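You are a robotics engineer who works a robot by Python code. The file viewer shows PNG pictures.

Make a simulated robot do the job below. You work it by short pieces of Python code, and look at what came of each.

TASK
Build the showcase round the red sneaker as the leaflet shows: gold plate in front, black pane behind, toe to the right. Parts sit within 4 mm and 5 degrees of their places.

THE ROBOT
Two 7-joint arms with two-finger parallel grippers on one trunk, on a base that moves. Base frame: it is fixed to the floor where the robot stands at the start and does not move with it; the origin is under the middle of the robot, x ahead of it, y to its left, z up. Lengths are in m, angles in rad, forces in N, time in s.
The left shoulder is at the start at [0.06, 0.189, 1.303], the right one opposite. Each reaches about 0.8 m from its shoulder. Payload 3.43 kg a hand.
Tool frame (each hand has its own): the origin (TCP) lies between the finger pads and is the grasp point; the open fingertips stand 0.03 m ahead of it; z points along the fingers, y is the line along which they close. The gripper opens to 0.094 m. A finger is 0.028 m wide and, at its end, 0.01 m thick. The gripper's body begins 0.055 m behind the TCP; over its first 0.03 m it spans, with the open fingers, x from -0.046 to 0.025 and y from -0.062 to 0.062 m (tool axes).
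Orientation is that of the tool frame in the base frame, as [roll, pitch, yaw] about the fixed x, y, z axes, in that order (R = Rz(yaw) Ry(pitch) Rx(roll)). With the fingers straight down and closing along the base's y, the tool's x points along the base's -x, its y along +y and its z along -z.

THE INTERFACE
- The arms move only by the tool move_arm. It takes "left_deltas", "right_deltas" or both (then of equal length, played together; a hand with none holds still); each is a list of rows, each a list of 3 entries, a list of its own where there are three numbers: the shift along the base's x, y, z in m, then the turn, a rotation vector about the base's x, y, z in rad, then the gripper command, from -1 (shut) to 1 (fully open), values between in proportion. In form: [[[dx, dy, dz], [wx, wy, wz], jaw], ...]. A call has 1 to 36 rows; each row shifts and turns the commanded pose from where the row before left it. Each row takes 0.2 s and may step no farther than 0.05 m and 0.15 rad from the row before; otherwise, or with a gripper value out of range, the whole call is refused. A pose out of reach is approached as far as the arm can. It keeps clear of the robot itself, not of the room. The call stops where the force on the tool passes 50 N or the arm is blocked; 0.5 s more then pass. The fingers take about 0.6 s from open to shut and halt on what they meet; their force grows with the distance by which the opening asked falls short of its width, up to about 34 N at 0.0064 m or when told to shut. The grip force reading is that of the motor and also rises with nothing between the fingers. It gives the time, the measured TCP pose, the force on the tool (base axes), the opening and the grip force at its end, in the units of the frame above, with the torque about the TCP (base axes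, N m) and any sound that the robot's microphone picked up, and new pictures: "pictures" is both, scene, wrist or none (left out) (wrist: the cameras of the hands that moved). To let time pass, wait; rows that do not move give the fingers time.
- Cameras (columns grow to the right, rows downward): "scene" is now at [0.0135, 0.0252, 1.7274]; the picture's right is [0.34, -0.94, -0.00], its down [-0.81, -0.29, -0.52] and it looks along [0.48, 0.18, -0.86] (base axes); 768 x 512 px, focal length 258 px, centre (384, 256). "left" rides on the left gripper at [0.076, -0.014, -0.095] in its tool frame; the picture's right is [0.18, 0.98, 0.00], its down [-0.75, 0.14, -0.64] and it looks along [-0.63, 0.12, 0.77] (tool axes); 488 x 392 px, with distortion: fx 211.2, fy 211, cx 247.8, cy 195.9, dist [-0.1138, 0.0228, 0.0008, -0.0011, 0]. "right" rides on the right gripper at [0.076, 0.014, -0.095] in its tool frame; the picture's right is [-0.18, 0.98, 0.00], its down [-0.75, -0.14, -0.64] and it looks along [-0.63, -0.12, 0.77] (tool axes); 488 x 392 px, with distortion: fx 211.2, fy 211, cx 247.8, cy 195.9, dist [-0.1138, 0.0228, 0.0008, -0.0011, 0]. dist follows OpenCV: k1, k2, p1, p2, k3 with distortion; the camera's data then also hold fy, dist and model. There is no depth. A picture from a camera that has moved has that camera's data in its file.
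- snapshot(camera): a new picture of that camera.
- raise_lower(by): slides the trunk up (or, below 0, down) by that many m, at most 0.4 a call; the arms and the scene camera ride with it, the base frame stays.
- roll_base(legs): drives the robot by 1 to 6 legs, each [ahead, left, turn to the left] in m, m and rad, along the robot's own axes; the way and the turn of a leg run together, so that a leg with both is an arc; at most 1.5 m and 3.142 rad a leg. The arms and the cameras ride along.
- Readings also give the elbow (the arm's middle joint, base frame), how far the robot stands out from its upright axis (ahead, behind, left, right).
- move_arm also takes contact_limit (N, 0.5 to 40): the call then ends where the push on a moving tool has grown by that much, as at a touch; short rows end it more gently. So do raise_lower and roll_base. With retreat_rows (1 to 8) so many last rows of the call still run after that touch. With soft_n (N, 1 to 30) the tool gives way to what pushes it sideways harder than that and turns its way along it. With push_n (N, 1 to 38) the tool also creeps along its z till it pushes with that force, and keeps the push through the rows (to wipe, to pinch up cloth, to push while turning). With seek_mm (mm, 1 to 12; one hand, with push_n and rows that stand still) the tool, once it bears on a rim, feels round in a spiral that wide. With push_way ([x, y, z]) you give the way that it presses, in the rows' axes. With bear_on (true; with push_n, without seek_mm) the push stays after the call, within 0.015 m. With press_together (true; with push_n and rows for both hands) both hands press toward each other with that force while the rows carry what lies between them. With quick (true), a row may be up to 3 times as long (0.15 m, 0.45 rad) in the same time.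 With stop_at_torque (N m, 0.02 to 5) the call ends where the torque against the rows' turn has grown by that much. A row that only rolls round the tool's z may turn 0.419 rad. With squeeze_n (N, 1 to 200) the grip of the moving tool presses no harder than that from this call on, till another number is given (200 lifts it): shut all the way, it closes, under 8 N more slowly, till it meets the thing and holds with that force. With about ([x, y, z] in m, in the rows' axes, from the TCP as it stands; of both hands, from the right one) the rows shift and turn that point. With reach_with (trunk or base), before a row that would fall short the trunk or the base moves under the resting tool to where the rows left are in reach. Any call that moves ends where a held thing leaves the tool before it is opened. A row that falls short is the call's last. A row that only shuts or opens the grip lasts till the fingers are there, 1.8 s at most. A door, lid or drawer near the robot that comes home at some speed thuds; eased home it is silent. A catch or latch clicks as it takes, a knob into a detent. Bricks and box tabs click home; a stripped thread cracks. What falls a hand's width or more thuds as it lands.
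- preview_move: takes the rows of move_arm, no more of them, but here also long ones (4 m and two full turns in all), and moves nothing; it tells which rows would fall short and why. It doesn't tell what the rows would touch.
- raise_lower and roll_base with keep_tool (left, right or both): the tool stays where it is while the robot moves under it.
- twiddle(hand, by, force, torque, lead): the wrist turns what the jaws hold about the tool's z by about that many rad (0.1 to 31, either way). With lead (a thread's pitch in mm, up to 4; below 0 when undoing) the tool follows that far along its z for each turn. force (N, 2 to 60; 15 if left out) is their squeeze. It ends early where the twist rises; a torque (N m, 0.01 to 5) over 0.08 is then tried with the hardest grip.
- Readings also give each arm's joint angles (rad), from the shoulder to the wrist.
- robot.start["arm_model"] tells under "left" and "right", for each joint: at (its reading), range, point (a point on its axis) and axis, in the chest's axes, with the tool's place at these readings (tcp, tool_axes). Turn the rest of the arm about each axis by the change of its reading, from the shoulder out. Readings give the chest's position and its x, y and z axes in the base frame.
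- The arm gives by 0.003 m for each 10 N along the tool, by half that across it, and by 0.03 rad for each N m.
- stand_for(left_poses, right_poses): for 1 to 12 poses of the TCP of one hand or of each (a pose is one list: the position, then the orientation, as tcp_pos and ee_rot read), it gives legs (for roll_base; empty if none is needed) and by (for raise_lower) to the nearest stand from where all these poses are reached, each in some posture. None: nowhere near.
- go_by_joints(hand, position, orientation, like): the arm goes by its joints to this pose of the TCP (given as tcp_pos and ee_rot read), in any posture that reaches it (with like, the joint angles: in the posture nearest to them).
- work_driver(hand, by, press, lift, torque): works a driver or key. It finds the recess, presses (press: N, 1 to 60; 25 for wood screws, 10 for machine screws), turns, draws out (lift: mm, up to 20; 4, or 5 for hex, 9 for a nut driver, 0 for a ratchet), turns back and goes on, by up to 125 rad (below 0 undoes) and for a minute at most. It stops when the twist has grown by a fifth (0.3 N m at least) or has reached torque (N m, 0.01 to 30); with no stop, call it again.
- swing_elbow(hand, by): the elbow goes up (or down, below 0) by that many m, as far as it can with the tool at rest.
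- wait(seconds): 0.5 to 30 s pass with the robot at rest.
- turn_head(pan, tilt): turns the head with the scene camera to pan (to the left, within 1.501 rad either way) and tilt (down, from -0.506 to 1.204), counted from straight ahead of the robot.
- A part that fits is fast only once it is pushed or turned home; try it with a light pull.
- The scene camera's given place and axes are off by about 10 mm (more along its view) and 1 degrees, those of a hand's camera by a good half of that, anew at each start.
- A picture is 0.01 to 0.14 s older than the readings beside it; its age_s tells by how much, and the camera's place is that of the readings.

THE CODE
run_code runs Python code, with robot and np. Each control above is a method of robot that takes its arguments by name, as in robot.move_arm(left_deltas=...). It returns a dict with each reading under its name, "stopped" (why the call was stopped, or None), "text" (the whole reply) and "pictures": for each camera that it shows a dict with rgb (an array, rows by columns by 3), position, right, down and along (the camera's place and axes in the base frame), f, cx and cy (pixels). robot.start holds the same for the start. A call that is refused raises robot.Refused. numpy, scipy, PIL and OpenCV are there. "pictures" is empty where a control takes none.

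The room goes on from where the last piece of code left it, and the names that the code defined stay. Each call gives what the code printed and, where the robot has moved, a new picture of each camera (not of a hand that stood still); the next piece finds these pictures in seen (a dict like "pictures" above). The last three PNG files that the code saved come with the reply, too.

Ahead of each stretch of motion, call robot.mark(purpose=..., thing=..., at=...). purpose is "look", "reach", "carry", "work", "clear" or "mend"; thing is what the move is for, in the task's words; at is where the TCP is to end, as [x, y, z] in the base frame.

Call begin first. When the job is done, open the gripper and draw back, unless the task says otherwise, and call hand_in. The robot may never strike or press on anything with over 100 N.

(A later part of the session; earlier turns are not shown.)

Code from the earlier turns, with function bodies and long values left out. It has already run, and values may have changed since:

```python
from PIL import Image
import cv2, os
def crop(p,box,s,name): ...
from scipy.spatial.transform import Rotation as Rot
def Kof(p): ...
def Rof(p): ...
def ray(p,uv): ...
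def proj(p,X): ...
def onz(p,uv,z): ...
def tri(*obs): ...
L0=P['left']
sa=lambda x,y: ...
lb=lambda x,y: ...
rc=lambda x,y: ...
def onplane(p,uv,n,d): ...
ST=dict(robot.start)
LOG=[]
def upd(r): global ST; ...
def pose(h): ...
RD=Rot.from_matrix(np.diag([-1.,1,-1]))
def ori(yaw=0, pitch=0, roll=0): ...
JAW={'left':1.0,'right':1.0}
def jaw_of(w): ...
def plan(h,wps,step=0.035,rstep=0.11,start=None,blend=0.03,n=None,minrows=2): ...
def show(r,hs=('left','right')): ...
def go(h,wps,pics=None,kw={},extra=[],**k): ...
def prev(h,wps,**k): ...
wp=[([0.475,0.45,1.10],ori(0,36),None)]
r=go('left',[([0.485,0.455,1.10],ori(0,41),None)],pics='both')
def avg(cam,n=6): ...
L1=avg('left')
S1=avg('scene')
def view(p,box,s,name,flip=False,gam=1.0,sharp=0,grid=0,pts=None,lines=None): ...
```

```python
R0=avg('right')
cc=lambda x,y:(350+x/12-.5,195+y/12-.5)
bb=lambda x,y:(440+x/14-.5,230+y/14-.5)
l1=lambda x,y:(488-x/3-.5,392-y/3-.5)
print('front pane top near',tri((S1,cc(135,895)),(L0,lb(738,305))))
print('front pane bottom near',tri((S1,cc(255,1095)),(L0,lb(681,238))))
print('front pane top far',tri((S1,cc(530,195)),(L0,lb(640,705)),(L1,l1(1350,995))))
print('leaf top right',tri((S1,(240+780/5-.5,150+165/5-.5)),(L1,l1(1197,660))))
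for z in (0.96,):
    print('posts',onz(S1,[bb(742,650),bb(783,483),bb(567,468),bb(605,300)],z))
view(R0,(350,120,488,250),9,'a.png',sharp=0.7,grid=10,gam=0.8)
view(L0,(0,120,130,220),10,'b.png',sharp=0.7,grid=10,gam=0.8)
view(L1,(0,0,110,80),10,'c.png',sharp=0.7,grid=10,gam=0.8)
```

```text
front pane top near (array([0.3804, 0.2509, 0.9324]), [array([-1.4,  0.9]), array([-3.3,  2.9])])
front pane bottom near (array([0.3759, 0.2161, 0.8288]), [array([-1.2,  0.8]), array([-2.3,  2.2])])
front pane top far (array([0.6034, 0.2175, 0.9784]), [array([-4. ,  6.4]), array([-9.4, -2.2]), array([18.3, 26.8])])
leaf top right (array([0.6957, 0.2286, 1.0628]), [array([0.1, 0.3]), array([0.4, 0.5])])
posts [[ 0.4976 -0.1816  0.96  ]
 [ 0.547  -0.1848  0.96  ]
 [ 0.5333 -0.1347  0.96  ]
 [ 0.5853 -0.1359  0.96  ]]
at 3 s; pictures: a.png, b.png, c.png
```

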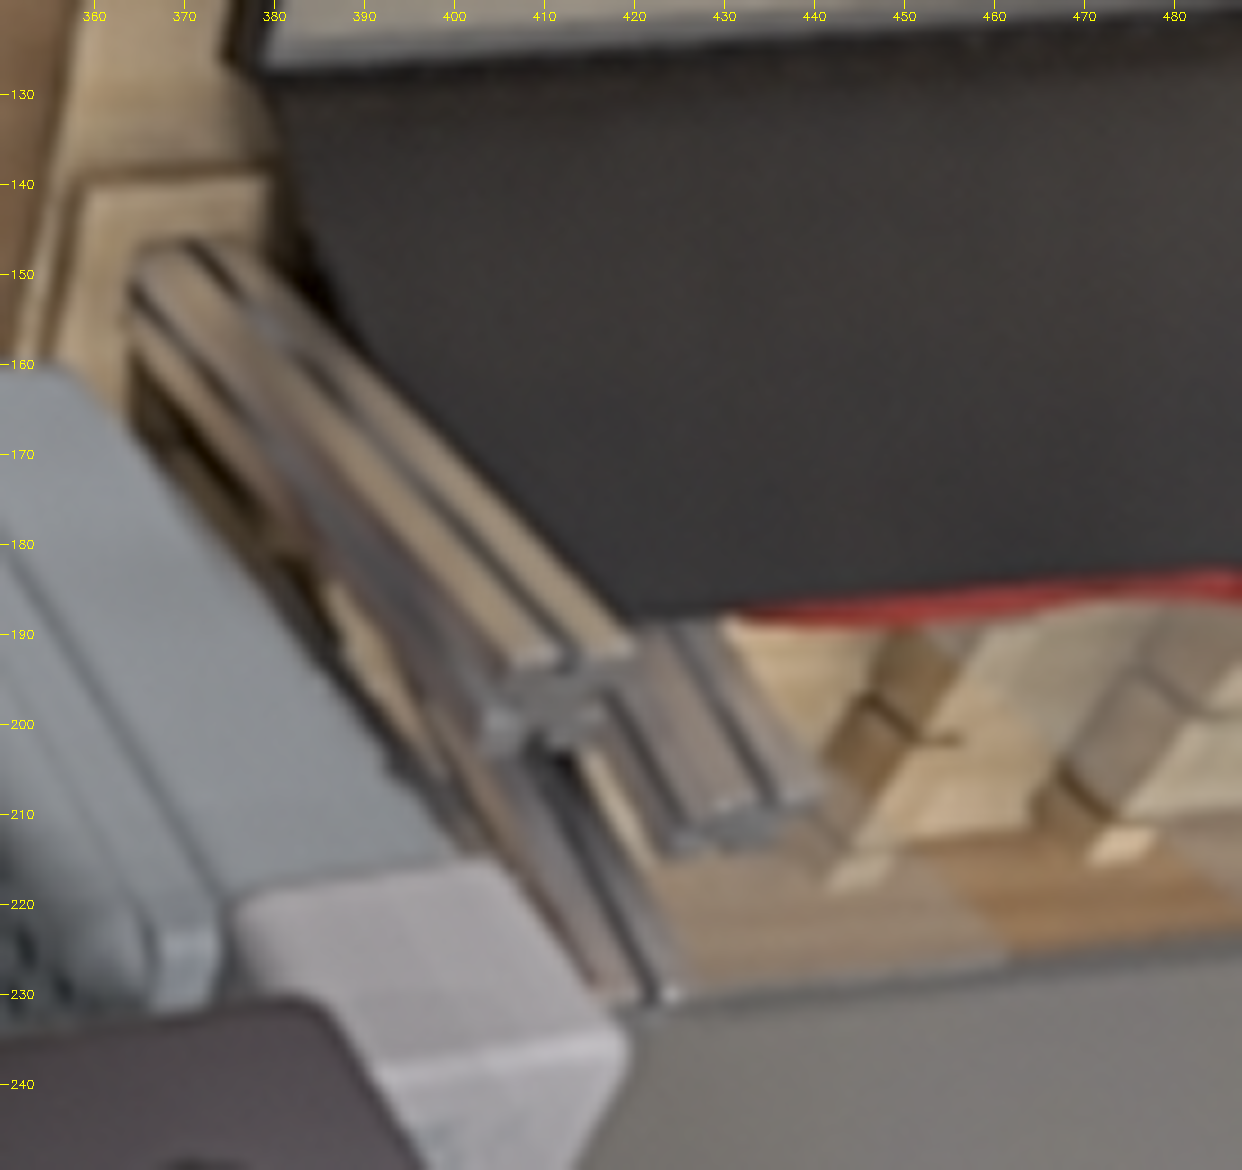

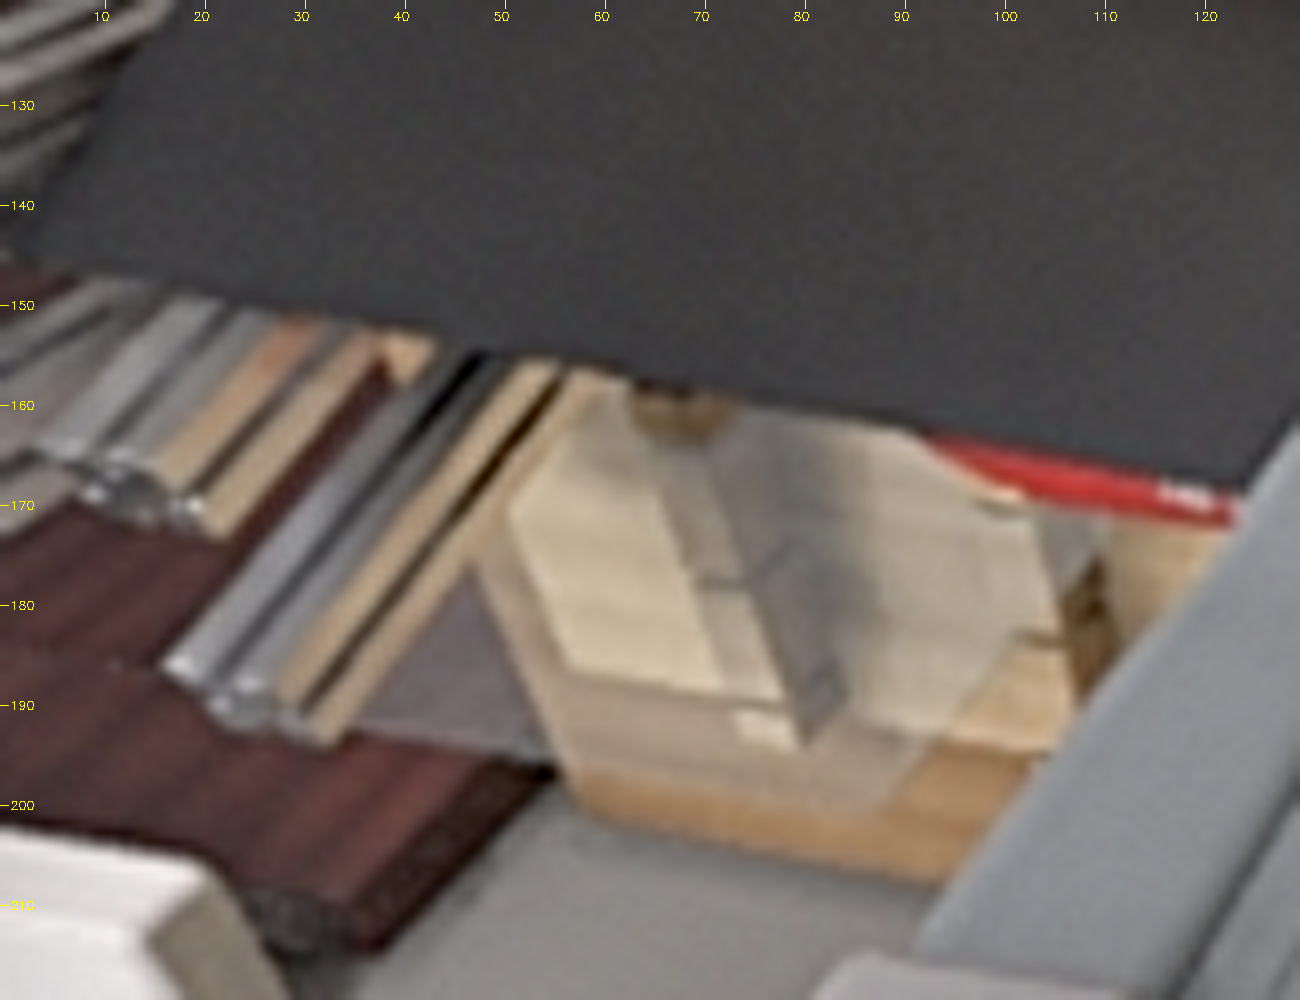

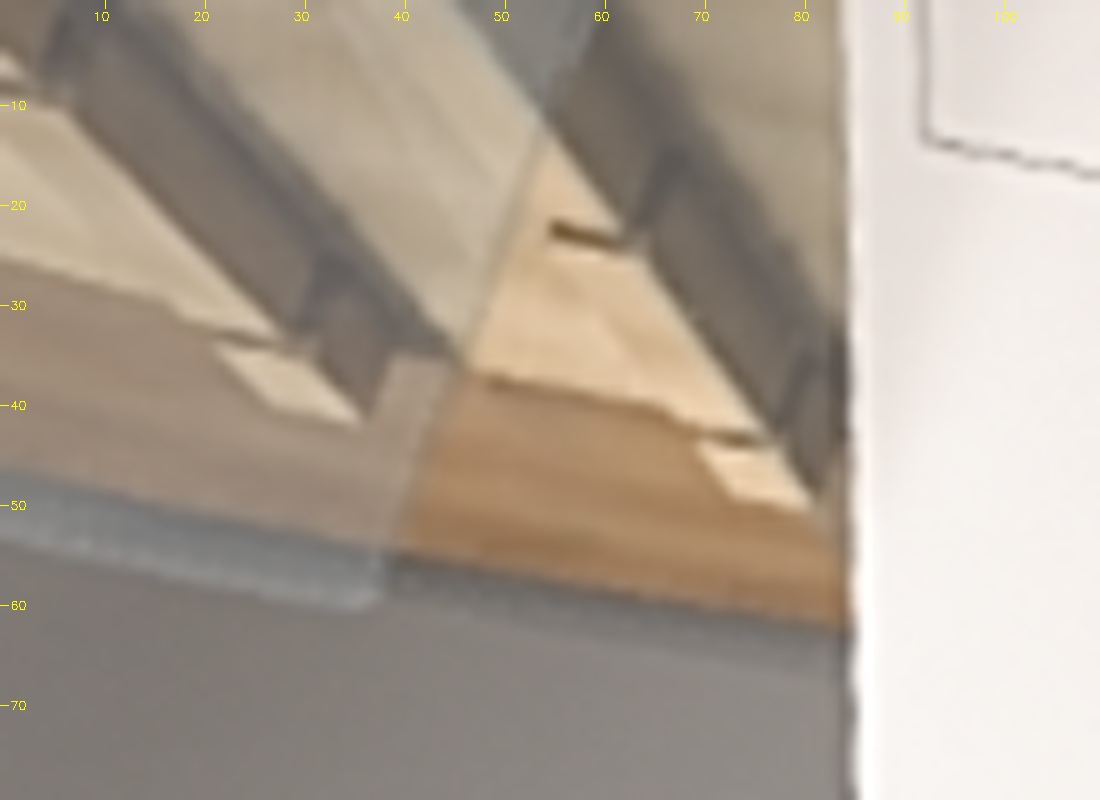

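```python
view(L0,(160,20,290,250),5,'a.png',sharp=0.7,grid=10,gam=0.8)
view(L0,(225,25,435,190),7,'b.png',sharp=0.7,grid=10,gam=0.55)
print(onz(L0,lb(681,238),0.815),onz(L0,lb(622,640),0.815),onz(L0,lb(738,305),0.95),onz(L0,lb(640,705),0.95))
print(onz(S1,cc(255,1095),0.815),onz(S1,cc(620,360),0.815),onz(S1,cc(135,895),0.95),onz(S1,cc(530,195),0.95))
```

```text
[0.3742 0.2187 0.815 ] [0.7184 0.2067 0.815 ] [0.3709 0.2538 0.95  ] [0.6416 0.2341 0.95  ]
[0.386  0.2158 0.815 ] [0.7099 0.1971 0.815 ] [0.3771 0.2426 0.95  ] [0.6617 0.2206 0.95  ]
at 3 s; pictures: a.png, b.png
```

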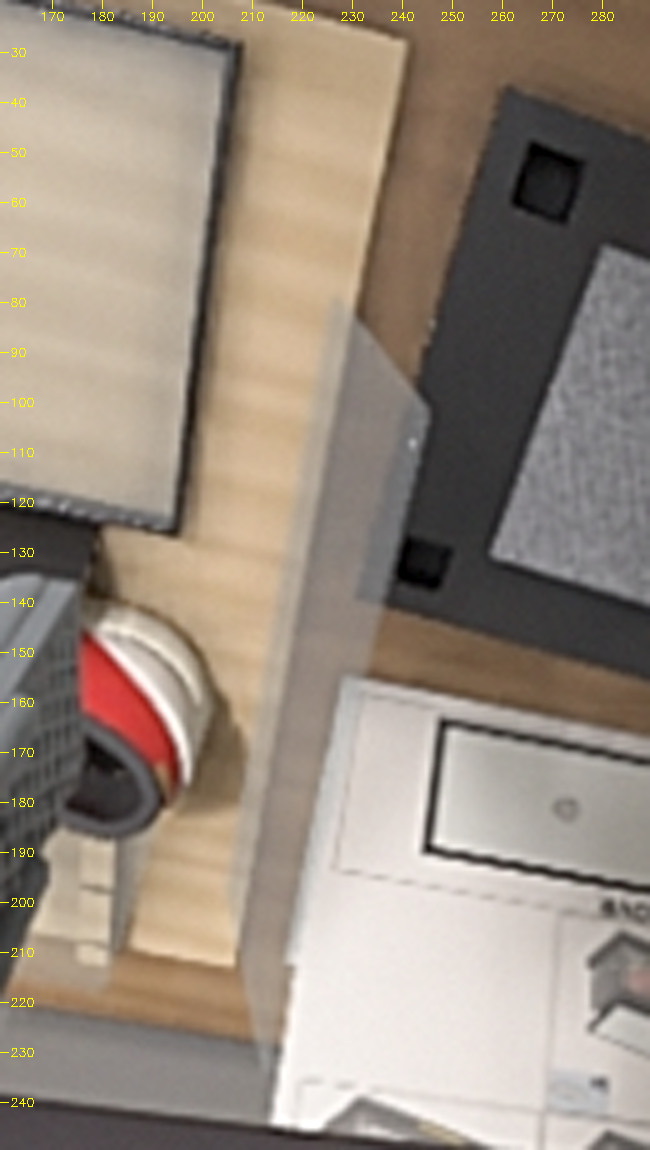

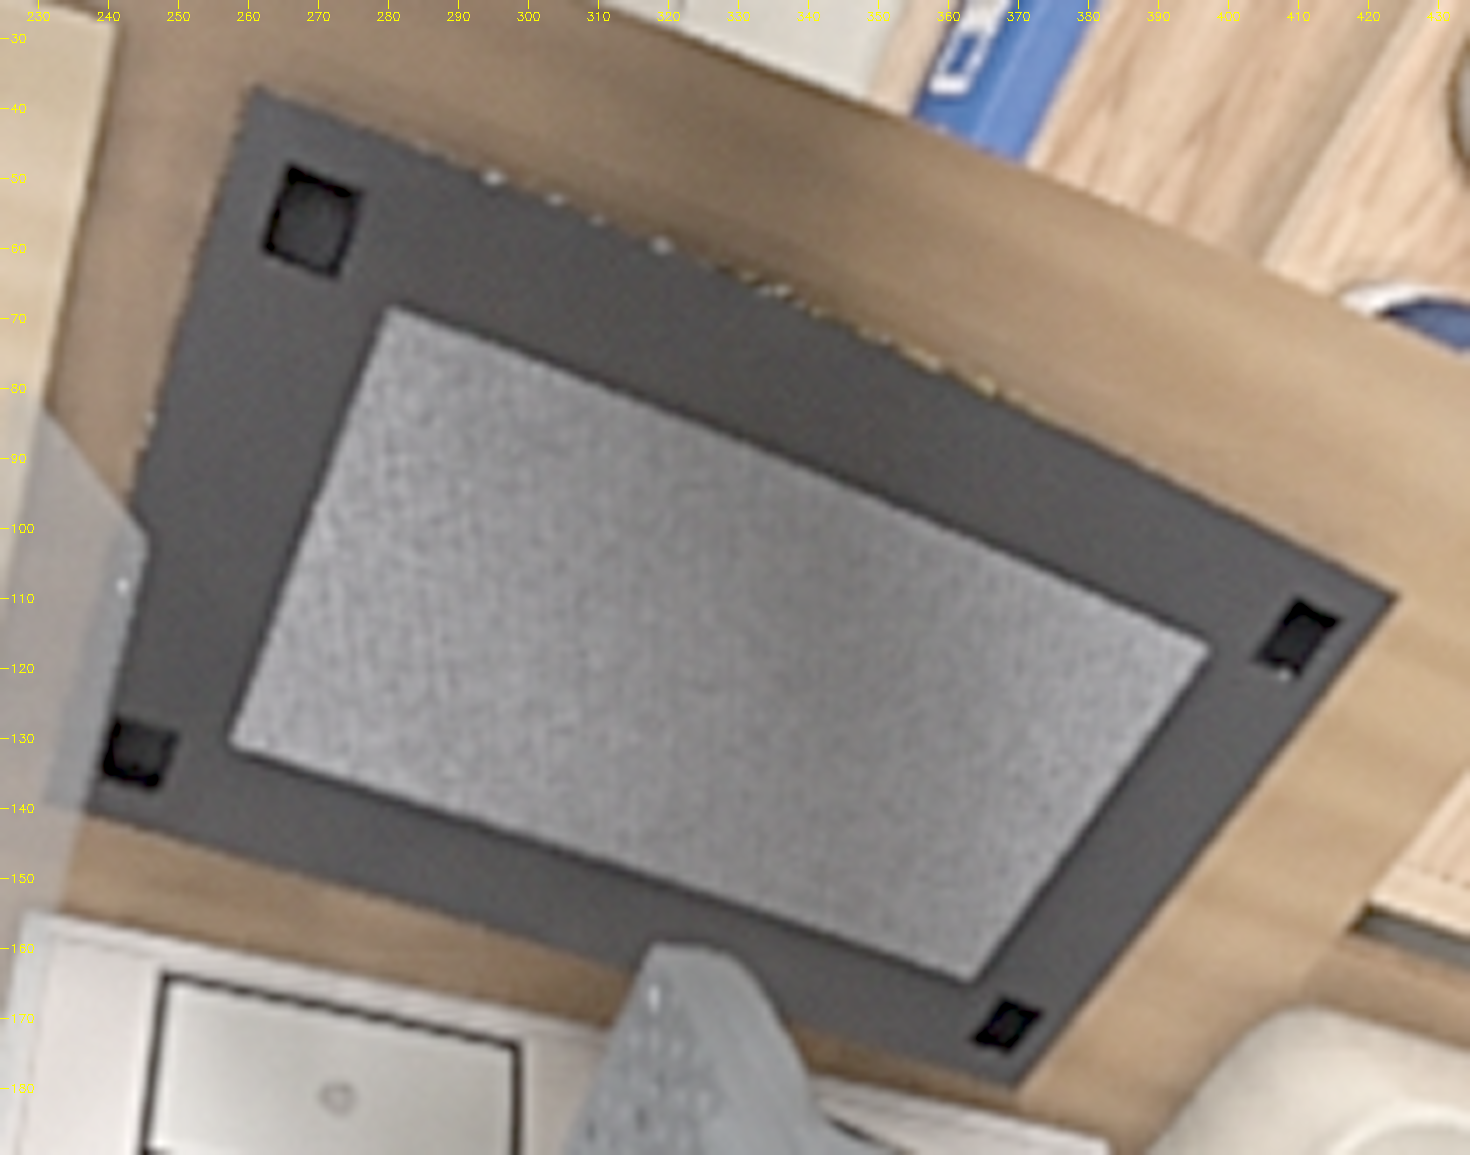

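```python
def P6(p,R): return list(map(float,p))+R.as_euler('xyz').tolist()
def sf(h,ps):
    try:
        r=robot.stand_for(**{h+'_poses':ps});print(r['text'])
    except robot.Refused as e: print('ref',e)
socks=onz(L0,[(269,56),(410,115.5),(244,132),(368.5,171)],0.825);print(socks)
posts=[[0.4976,-0.1816],[0.547,-0.1848],[0.5333,-0.1347],[0.5853,-0.1359]]
A=[P6([x,y,0.94],ori(-4)) for x,y in posts]+[P6([s[0],s[1],0.95],ori(-7)) for s in socks]+[P6([0.62,-0.07,0.93],ori(-94)),P6([0.62,0.11,0.93],ori(-94))]
sf('left',A)
sf('left',A[4:8])
sf('left',A[:4])
print('chest front',onz(S1,[(400,333),(350,323),(470,362)],1.3))
print('right cam floor',onz(R0,[(283,25),(290,30),(292,120),(283,0)],0.0))
view(R0,(230,0,400,180),7,'a.png',sharp=0.7,grid=10,gam=0.7)
```

```text
[[0.3233 0.284  0.825 ]
 [0.3589 0.5898 0.825 ]
 [0.4652 0.2668 0.825 ]
 [0.5009 0.572  0.825 ]]
legs: None
by: None
legs: [[0.0, 0.225, 0.0]]
by: -0.1
legs: [[0.0, -0.225, 0.0], [0.0, 0.0, -0.262]]
by: -0.1
chest front [[ 0.1256  0.0389  1.3   ]
 [ 0.1128  0.1228  1.3   ]
 [ 0.1202 -0.077   1.3   ]]
right cam floor [[ 0.2893 -0.2032  0.    ]
 [ 0.3138 -0.1739  0.    ]
 [ 0.742  -0.1981  0.    ]
 [ 0.1971 -0.193   0.    ]]
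at 3 s; pictures: scene, a.png
```

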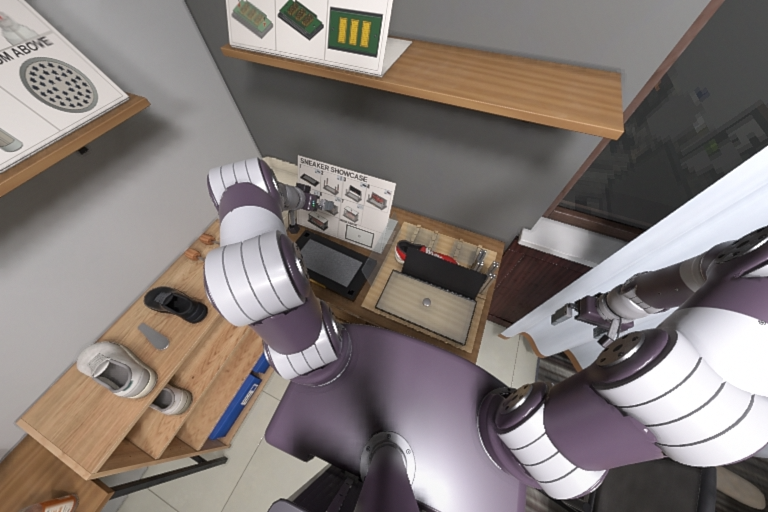

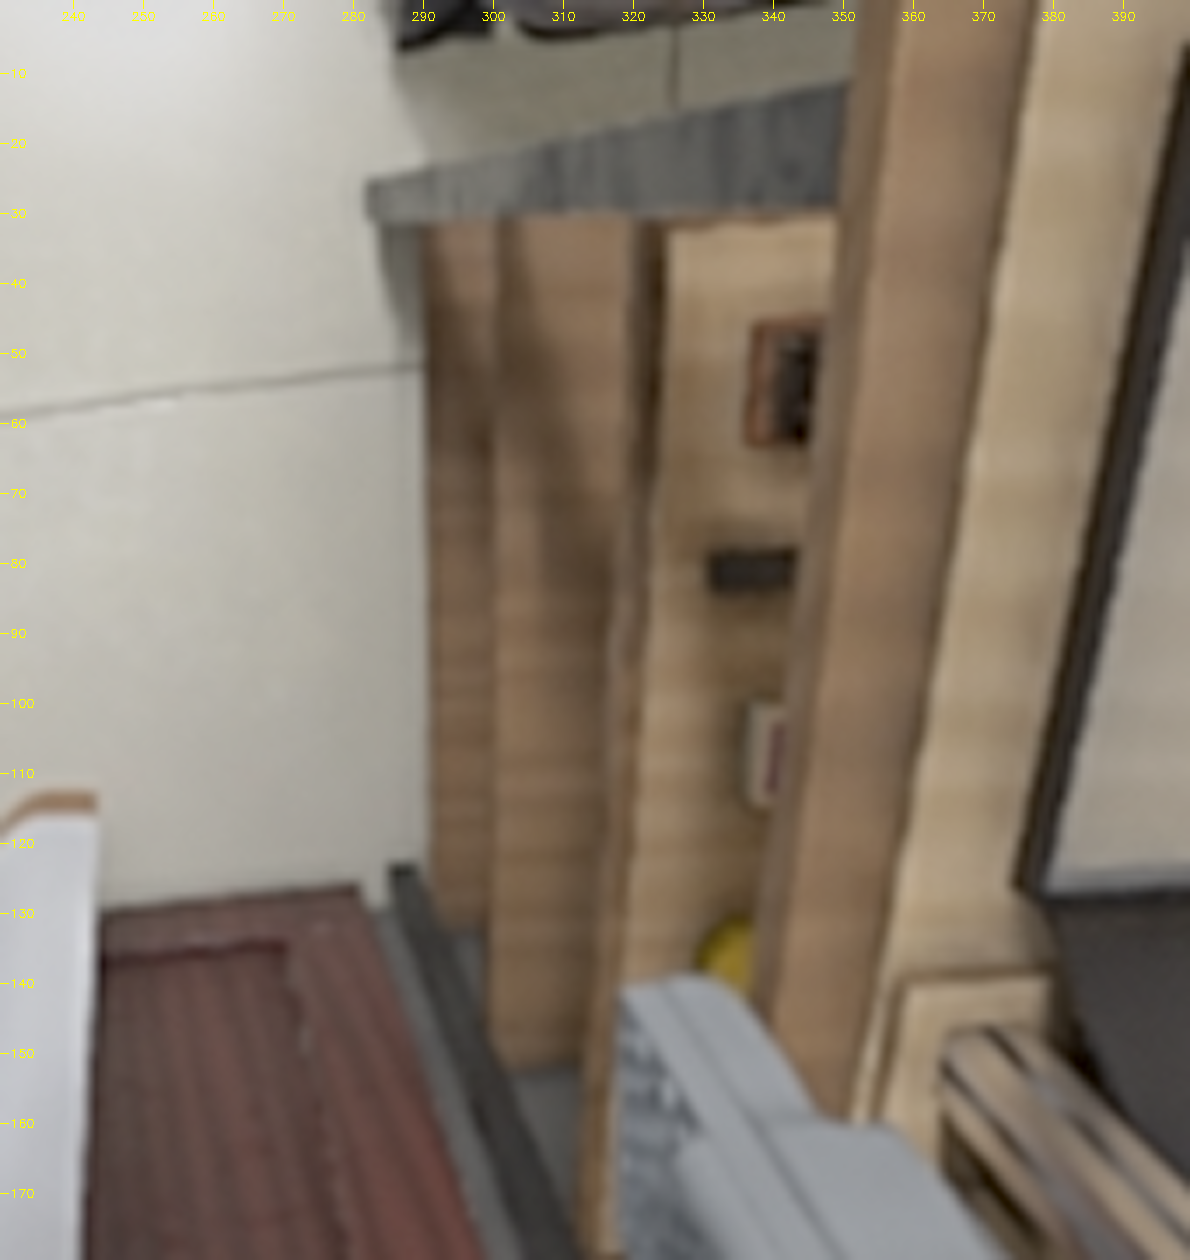

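```python
from scipy.optimize import least_squares
AM=robot.start['arm_model']
def fk(h,q,chest=None):
    m=AM[h];R=np.eye(3);t=np.zeros(3);pts=[]
    for i in range(7):
        pt=np.array(m['point'][i]);pts.append(R@pt+t)
        Ri=Rot.from_rotvec(np.array(m['axis'][i])*(q[i]-m['at'][i])).as_matrix()
        t=R@(pt-Ri@pt)+t;R=R@Ri
    c=np.array(ST['chest position']) if chest is None else np.array(chest)
    C=np.array(ST['chest axes']).T
    return c+C@(R@np.array(m['tcp'])+t),Rot.from_matrix(C@R@np.array(m['tool_axes']).T),[c+C@p for p in pts]
p,Rr,_=fk('left',ST['left_joint angles']);print(p,pose('left')[0],np.degrees((Rr*pose('left')[1].inv()).as_rotvec()))
def ik(h,p,R,q0=None,chest=None,marg=0.03):
    rg=np.array(AM[h]['range']);q0=np.array(AM[h]['at'] if q0 is None else q0)
    q0=np.clip(q0,rg[:,0]+marg+1e-3,rg[:,1]-marg-1e-3)
    def f(q):
        a,b,_=fk(h,q,chest);return np.r_[(a-p)*100,(b*R.inv()).as_rotvec()*30,(q-q0)*0.01]
    s=least_squares(f,q0,bounds=(rg[:,0]+marg,rg[:,1]-marg));return s.x,np.linalg.norm(s.fun[:3])*10,np.degrees(np.linalg.norm(s.fun[3:6])/30)
for dz in (0,-0.06):
  ch=np.array(ST['chest position'])+[0,0,dz]
  for pit in (20,28):
    print('dz',dz,'pitch',pit)
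    for nm,pp,yw in [('post',[x,y,0.945],-4) for x,y in posts]+[('sock',[s[0],s[1],0.945],-7) for s in socks]:
        q,e,a=ik('left',np.array(pp),ori(yw,pit),chest=ch);print('  ',nm,np.array(pp),np.round(q,2),round(e,1),round(a,1))
prev('left',[([0.48,0.22,1.08],ori(-2,20)),([0.49,-0.18,1.03],ori(-4,25)),([0.4976,-0.1816,0.945],None),([0.547,-0.185,0.945],None),([0.585,-0.136,0.945],None)],step=0.045)
```

```text
[0.4834 0.4562 1.1027] [0.484  0.4556 1.1006] [-0.098  -0.1765  0.1523]
dz 0 pitch 20
   post [ 0.4976 -0.1816  0.945 ] [-0.78  1.42 -0.05  1.07  2.63 -0.48 -2.  ] 0.0 0.0
   post [ 0.547  -0.1848  0.945 ] [-0.72  1.62 -0.12  0.7   2.8  -0.68 -2.25] 0.0 0.0
   post [ 0.5333 -0.1347  0.945 ] [-0.67  1.41 -0.05  1.11  2.65 -0.42 -2.12] 0.0 0.0
   post [ 0.5853 -0.1359  0.945 ] [-0.61  1.66 -0.22  0.78  2.83 -0.64 -2.37] 0.6 0.2
   sock [0.3233 0.284  0.945 ] [ 0.49  0.66  0.83  1.92 -0.36 -0.59 -0.28] 0.0 0.0
   sock [0.3589 0.5898 0.945 ] [ 1.06  1.28  0.01  1.38 -2.36 -0.46  1.25] 0.0 0.0
   sock [0.4652 0.2668 0.945 ] [ 0.25  0.93  0.39  1.74 -0.48 -0.27  0.11] 0.0 0.0
   sock [0.5009 0.572  0.945 ] [ 0.81  1.45  0.06  0.81  0.46  0.66 -1.28] 0.0 0.0
dz 0 pitch 28
   post [ 0.4976 -0.1816  0.945 ] [-0.82  1.41 -0.05  1.19  2.15 -0.39 -1.5 ] 0.0 0.0
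   post [ 0.547  -0.1848  0.945 ] [-0.75  1.55 -0.09  0.9   2.46 -0.49 -1.9 ] 0.0 0.0
   post [ 0.5333 -0.1347  0.945 ] [-0.7   1.4  -0.06  1.25  2.08 -0.32 -1.53] 0.0 0.0
   post [ 0.5853 -0.1359  0.945 ] [-0.64  1.54 -0.1   0.92  2.49 -0.43 -2.03] 0.0 0.0
   sock [0.3233 0.284  0.945 ] [ 0.57  0.67  0.92  1.9  -0.44 -0.78 -0.31] 0.0 0.0
   sock [0.3589 0.5898 0.945 ] [ 1.11  1.28  0.03  1.4  -2.05 -0.52  0.92] 0.0 0.0
   sock [0.4652 0.2668 0.945 ] [ 0.28  0.87  0.54  1.71 -0.41 -0.48  0.01] 0.0 0.0
   sock [0.5009 0.572  0.945 ] [ 0.85  1.49 -0.07  1.   -2.35 -0.58  1.52] 0.0 0.0
dz -0.06 pitch 20
   post [ 0.4976 -0.1816  0.945 ] [-0.78  1.25 -0.02  1.18  2.67 -0.51 -2.04] 0.0 0.0
   post [ 0.547  -0.1848  0.945 ] [-0.72  1.42 -0.08  0.87  2.8  -0.68 -2.25] 0.0 0.0
   post [ 0.5333 -0.1347  0.945 ] [-0.67  1.24 -0.02  1.21  2.69 -0.46 -2.17] 0.0 0.0
   post [ 0.5853 -0.1359  0.945 ] [-0.61  1.48 -0.22  0.96  2.83 -0.64 -2.37] 0.5 0.2
   sock [0.3233 0.284  0.945 ] [ 0.49  0.47  0.74  2.11 -0.42 -0.5  -0.21] 0.0 0.0
   sock [0.3589 0.5898 0.945 ] [ 1.06  1.11  0.02  1.47 -2.44 -0.51  1.34] 0.0 0.0
   sock [0.4652 0.2668 0.945 ] [ 0.25  0.82  0.25  1.93 -0.62 -0.21  0.26] 0.0 0.0
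   sock [0.5009 0.572  0.945 ] [ 0.81  1.27  0.09  0.94  0.45  0.68 -1.26] 0.0 0.0
dz -0.06 pitch 28
   post [ 0.4976 -0.1816  0.945 ] [-0.82  1.23 -0.04  1.31  2.23 -0.42 -1.59] 0.0 0.0
   post [ 0.547  -0.1848  0.945 ] [-0.75  1.36 -0.07  1.05  2.48 -0.51 -1.92] 0.0 0.0
   post [ 0.5333 -0.1347  0.945 ] [-0.7   1.22 -0.05  1.36  2.19 -0.35 -1.65] 0.0 0.0
   post [ 0.5853 -0.1359  0.945 ] [-0.64  1.35 -0.07  1.07  2.52 -0.45 -2.06] 0.0 0.0
   sock [0.3233 0.284  0.945 ] [ 0.57  0.45  0.84  2.1  -0.48 -0.7  -0.25] 0.0 0.0
   sock [0.3589 0.5898 0.945 ] [ 1.11  1.11  0.03  1.5  -2.14 -0.55  1.02] 0.0 0.0
   sock [0.4652 0.2668 0.945 ] [ 0.28  0.71  0.47  1.87 -0.48 -0.41  0.09] 0.0 0.0
   sock [0.5009 0.572  0.945 ] [ 0.85  1.18  0.24  0.94  0.73  0.62 -1.54] 0.0 0.0
every row is in reach
at 3 s; pictures: scene
```

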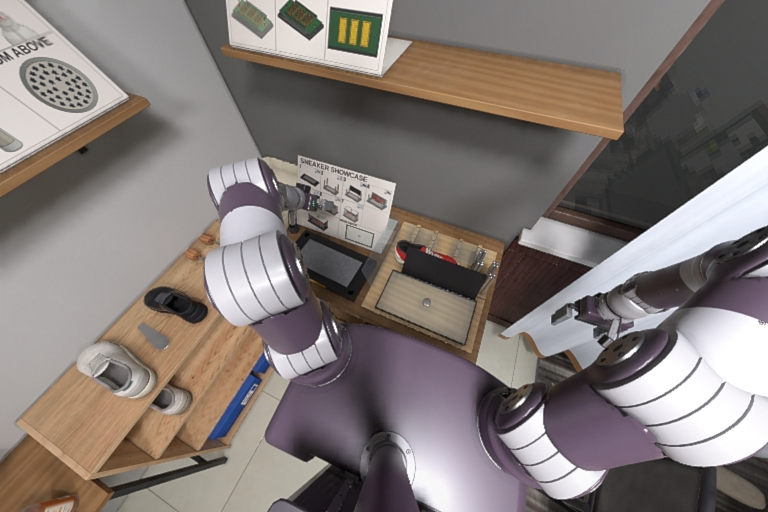

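```python
robot.mark(purpose='reach',thing='first post',at=[0.498,-0.18,0.945])
r=go('left',[([0.475,0.21,1.08],ori(-2,24),None)])
L2=avg('left');S2=avg('scene')
view(L2,(0,0,488,260),3,'a.png',flip=True,sharp=0.7,gam=0.8)
```

```text
t 5.1 stopped None
left pos [0.4751 0.2102 1.08  ] rot [-179.85   24.24  178.13] F [-0.4, -0.4, 0.1] T [-0.04, -0.02, 0.0] w 0.0941 g 0.0 
   q [0.075, 0.182, 0.925, 1.604, 1.353, 0.047, -1.452] elb [0.244, 0.2018, 1.4998]
at 5 s; pictures: scene, left, a.png
```

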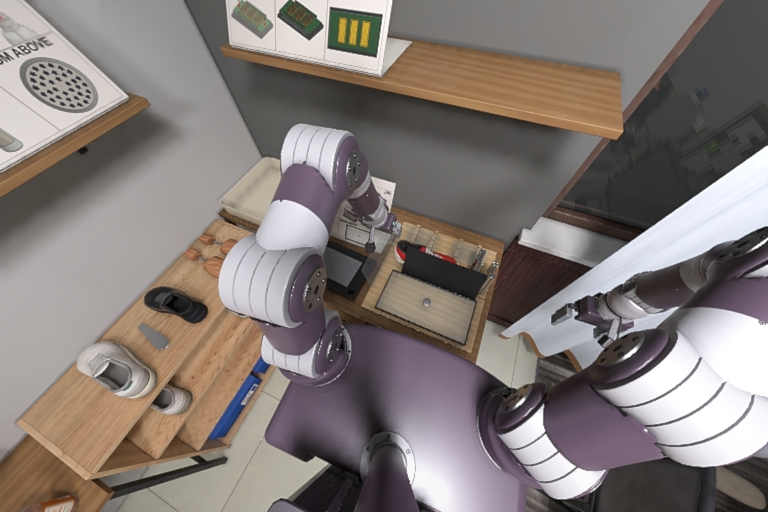

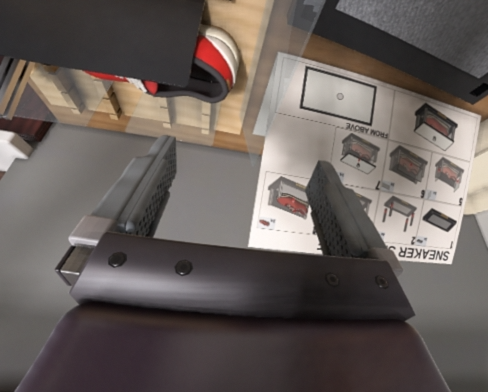

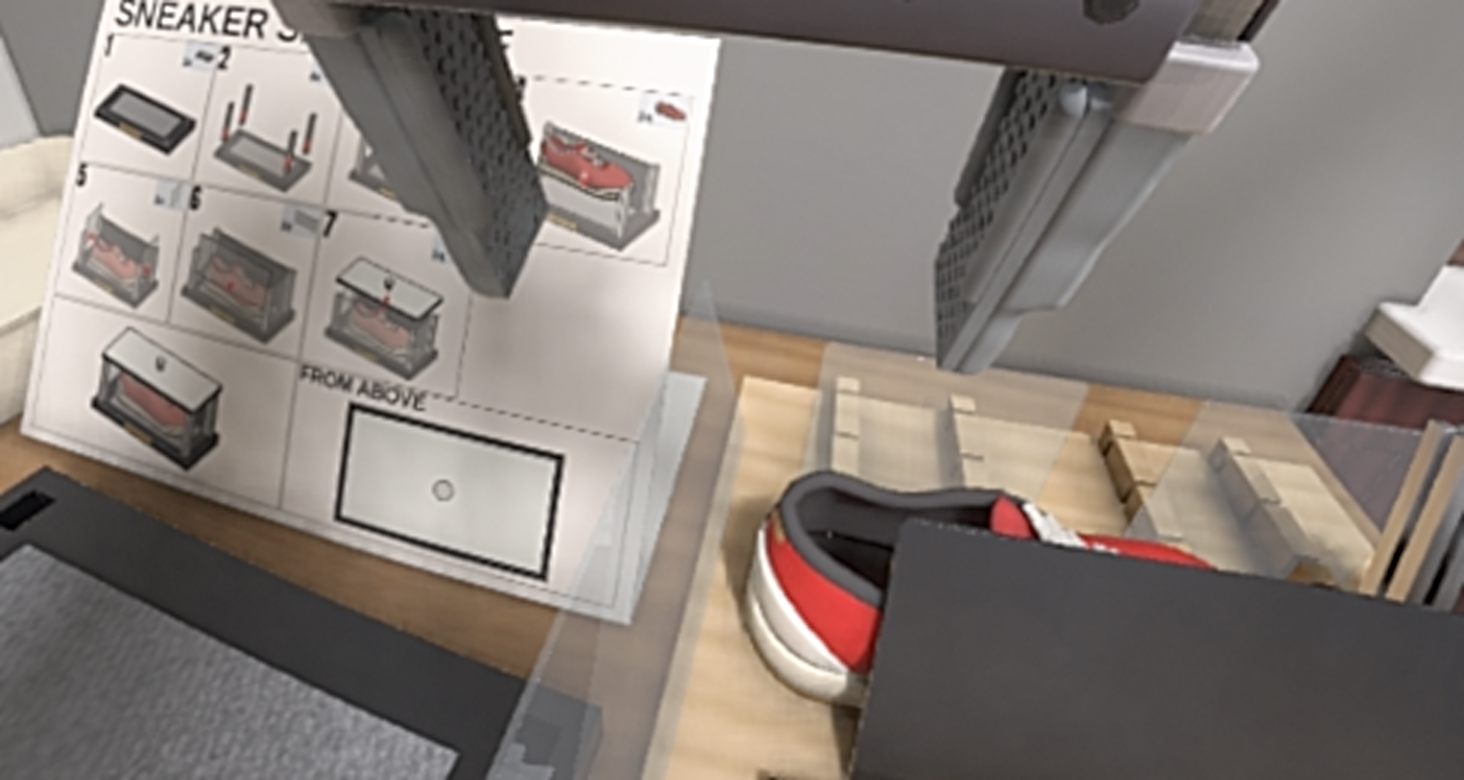

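```python
l2=lambda x,y:(488-x/3-.5,260-y/3-.5)
print('black top left',tri((S1,cc(700,622)),(L2,l2(906,520))))
print('black bottom left',onz(L0,(179,124),0.82),onz(S1,cc(630,925),0.82))
print('front pane top far',tri((S1,cc(530,195)),(L0,(213,235)),(L2,l2(706,283))))
print('side L top left',tri((L1,(37,60.5)),(L2,l2(826,343))))
print('side R top right',tri((L0,(32,193)),(L2,l2(1440,430))))
print('tray far left',tri((S1,cc(650,315)),(L0,(207,212.5)),(L2,l2(744,377))))
print('leaf top right',tri((S1,(240+780/5-.5,150+165/5-.5)),(L1,l1(1197,660)),(L2,l2(719,40))))
for nm,p,uvs in [('S1',S1,[cc(700,622),bb(657,640)]),('L0',L0,[(2,146),(122,167.5)]),('R0',R0,[(420,188.5),(487,182.5)]),('L2',L2,[l2(906,520),l2(1460,612)])]:
    for z in (0.90,0.92,0.94): print(nm,z,onz(p,uvs,z).ravel())
view(L2,(0,0,290,170),5,'a.png',flip=False,sharp=0.7,gam=0.7,grid=10)
```

```text
black top left (array([0.5531, 0.1245, 0.8979]), [array([-0. ,  0.4]), array([0.2, 1.1])])
black bottom left [0.473  0.1353 0.82  ] [0.4832 0.1206 0.82  ]
front pane top far (array([0.7008, 0.2336, 0.9036]), [array([-0.3, -0.1]), array([0.1, 0.1]), array([-0.8, -0.4])])
side L top left (array([0.6212, 0.1644, 0.933 ]), [array([0.1, 0.3]), array([ 0. , -0.2])])
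side R top right (array([ 0.5884, -0.1157,  0.9534]), [array([-0.2, -0.8]), array([0.7, 1.2])])
tray far left (array([0.7767, 0.2033, 0.7594]), [array([-0.1,  0.2]), array([0.2, 0.8]), array([-0.4, -0.6])])
leaf top right (array([0.6931, 0.2324, 1.0627]), [array([-1.1,  0.5]), array([1.8, 0.4]), array([-3.8,  0.7])])
S1 0.9 [ 0.5533  0.1246  0.9     0.5309 -0.177   0.9   ]
S1 0.92 [ 0.5403  0.1223  0.92    0.5184 -0.1721  0.92  ]
S1 0.94 [ 0.5272  0.1199  0.94    0.5059 -0.1672  0.94  ]
L0 0.9 [ 0.5303 -0.1895  0.9     0.5417  0.0453  0.9   ]
L0 0.92 [ 0.516  -0.1633  0.92    0.5268  0.0573  0.92  ]
L0 0.94 [ 0.5018 -0.1372  0.94    0.5119  0.0692  0.94  ]
R0 0.9 [ 0.5375 -0.1163  0.9     0.5462  0.0083  0.9   ]
R0 0.92 [ 0.5183 -0.1353  0.92    0.5263 -0.0204  0.92  ]
R0 0.94 [ 0.499  -0.1543  0.94    0.5063 -0.049   0.94  ]
L2 0.9 [ 0.5499  0.1251  0.9     0.5363 -0.1095  0.9   ]
L2 0.92 [ 0.5343  0.1314  0.92    0.5219 -0.0832  0.92  ]
L2 0.94 [ 0.5188  0.1378  0.94    0.5075 -0.0569  0.94  ]
at 5 s; pictures: a.png
```

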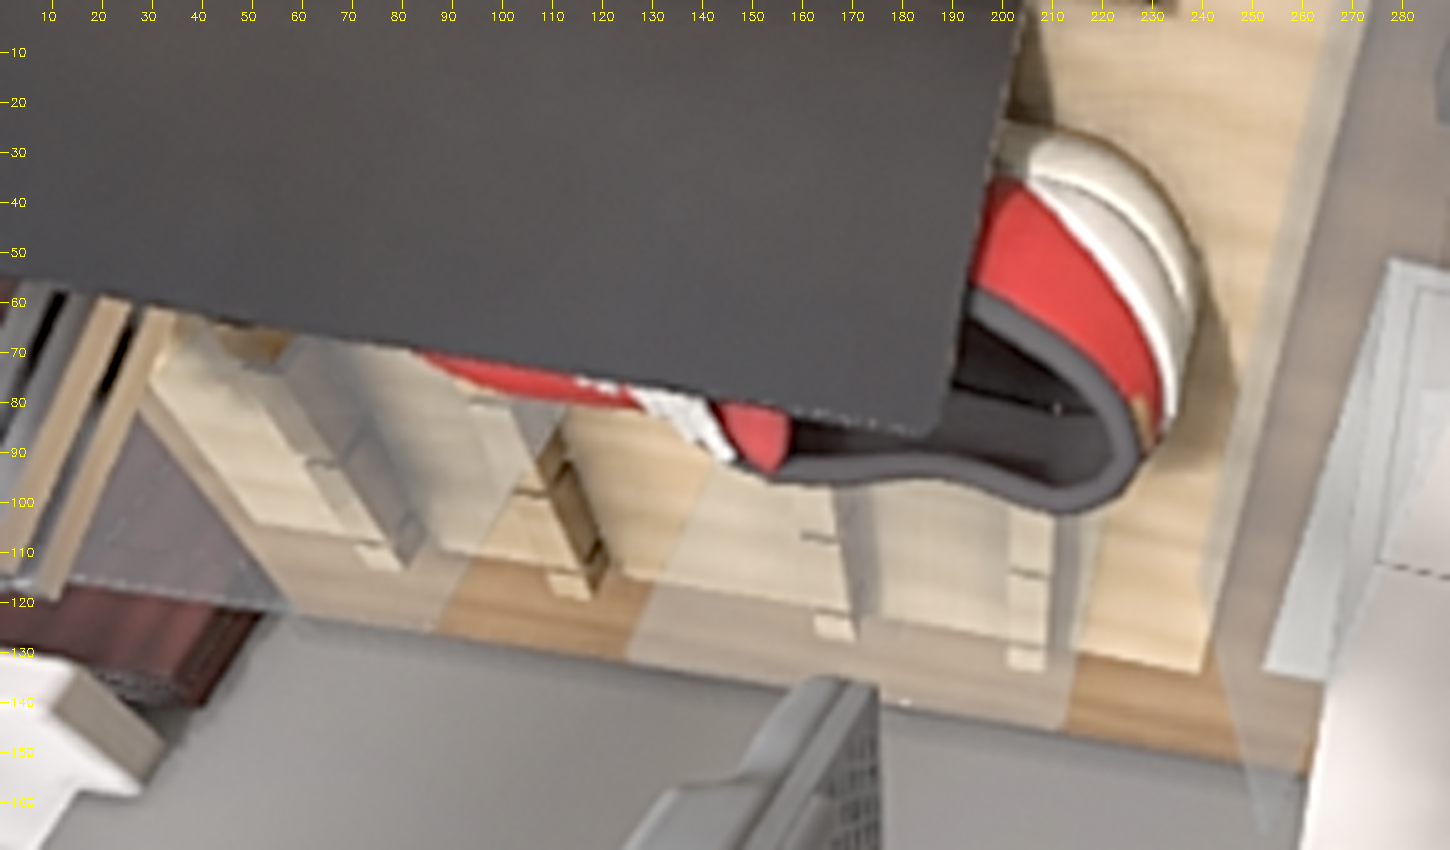

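```python
def img(p): return p['f32'] if 'f32' in p else p['rgb'].astype(np.float32)
def rect(p,o,u,v,W,H,res):
    o,u,v=[np.array(a,float) for a in (o,u,v)]
    jj,ii=np.meshgrid(np.arange(W),np.arange(H))
    X=o+jj[...,None]*res*u+ii[...,None]*res*v
    c=(X-p['position'])@Rof(p);z=np.maximum(c[...,2],1e-3);x=c[...,0]/z;y=c[...,1]/z
    d=p.get('dist',np.zeros(5));r2=x*x+y*y;k=1+d[0]*r2+d[1]*r2*r2
    xd=x*k+2*d[2]*x*y+d[3]*(r2+2*x*x);yd=y*k+d[2]*(r2+2*y*y)+2*d[3]*x*y
    mx=(p['f']*xd+p['cx']).astype(np.float32);my=(p.get('fy',p['f'])*yd+p['cy']).astype(np.float32)
    mx[(c[...,2]<=1e-3)|(r2>5)]=-10
    return cv2.remap(img(p),mx,my,cv2.INTER_CUBIC),mx,my
# leaflet plane
TR=np.array([0.694,0.231,1.063]);BR=onz(L2,l2(612,620),0.80);BL=onz(L2,l2(22,432),0.80);print(BR,BL)
u=(BR-BL)/np.linalg.norm(BR-BL);v=BR-TR;v-=u*(u@v);Hh=np.linalg.norm(v);v/=Hh;Wd=np.linalg.norm(BR-BL);o=BL-v*Hh;print(Wd,Hh,u,v)
LEAF=(o-u*0.02-v*0.02,u,v,int(Wd*1500)+60,int(Hh*1500)+60,1/1500)
ims=[np.clip(rect(p,*LEAF)[0],0,255).astype(np.uint8) for p in (L0,L1,L2,S1)]
Image.fromarray(np.vstack([np.hstack(ims[:2]),np.hstack(ims[2:])])).save('a.png')
```

```text
[0.5381 0.2523 0.8   ] [0.5584 0.6619 0.8   ]
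0.4100736069607589 0.30618245502728875 [-0.0495 -0.9988  0.    ] [-0.5114  0.0254 -0.859 ]
at 5 s; pictures: a.png
```

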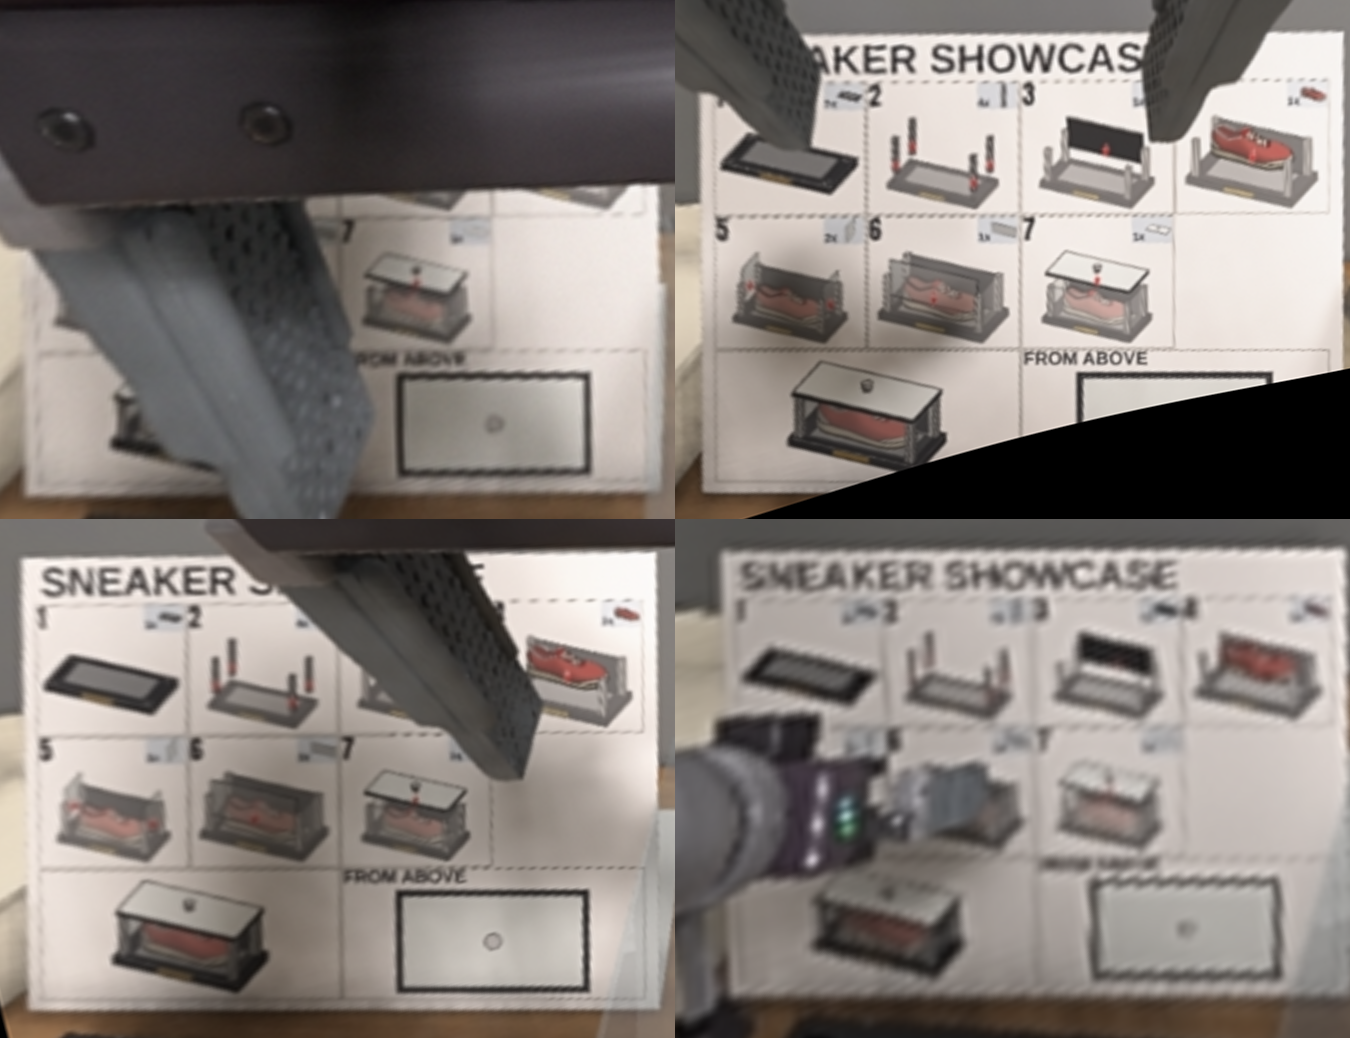

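```python
V={'L0':(L0,'left'),'L1':(L1,'left'),'L2':(L2,'left'),'S1':(S1,'scene'),'R0':(R0,'right')}
OBS={}
def gray(a): return cv2.cvtColor(np.clip(a,0,255).astype(np.float32),cv2.COLOR_RGB2GRAY)
def bil(m,x,y): return float(cv2.getRectSubPix(m,(1,1),(float(x),float(y)))[0,0])
def match(prefix,plane,ref,others,pts,half=22,srch=28,thr=0.8,cams=None,blur=None):
    get=lambda n:(cams or {}).get(n,V[n][0])
    A,ax,ay=rect(get(ref),*plane);A=gray(A)
    for n in others:
        B,bx,by=rect(get(n),*plane);B=gray(B);cnt=0
        Ab=cv2.GaussianBlur(A,(0,0),2.0) if V[n][1]=='scene' else A
        for i,(x,y) in enumerate(pts):
            if x-half<0 or y-half<0: continue
            T=Ab[y-half:y+half+1,x-half:x+half+1]
            x0,y0=max(x-half-srch,0),max(y-half-srch,0)
            W=B[y0:y+half+srch+1,x0:x+half+srch+1]
            m=cv2.matchTemplate(W,T,cv2.TM_CCOEFF_NORMED);_,s,_,(a,b)=cv2.minMaxLoc(m)
            if s<thr or a==0 or b==0 or a==m.shape[1]-1 or b==m.shape[0]-1: continue
            da=.5*(m[b,a-1]-m[b,a+1])/(m[b,a-1]-2*s+m[b,a+1]);db=.5*(m[b-1,a]-m[b+1,a])/(m[b-1,a]-2*s+m[b+1,a])
            X,Y=x0+a+da+half,y0+b+db+half
            uv=(bil(bx,X,Y),bil(by,X,Y))
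            hh,ww=V[n][0]['rgb'].shape[:2]
            if not(4<uv[0]<ww-4 and 4<uv[1]<hh-4): continue
            d=OBS.setdefault(f'{prefix}{i}',{});d[ref]=(float(ax[y,x]),float(ay[y,x]));d[n]=uv;cnt+=1
        print(n,cnt)
lp=[(70,165),(150,170),(165,100),(230,150),(295,175),(60,280),(150,235),(110,305),(240,280),(290,310),(195,228),(415,275),(445,315),(380,315),(345,232),(140,400),(190,388),(245,440),(135,435),(370,358),(440,358),(402,378),(586,378),(402,468),(586,468),(492,422),(620,100),(570,140),(605,185),(110,62),(180,62),(240,62),(455,232)]
match('lf',LEAF,'L2',['L0','L1','S1'],lp,thr=0.82)
view(L2,(280,0,488,130),7,'a.png',sharp=0.5,gam=0.55,grid=10)
view(S1,(285,220,385,305),13,'b.png',sharp=0.5,gam=0.55,grid=5)
view(L0,(0,0,250,140),6,'c.png',sharp=0.5,gam=0.8,grid=10)
```

```text
L0 13
L1 22
S1 24
at 5 s; pictures: a.png, b.png, c.png
```

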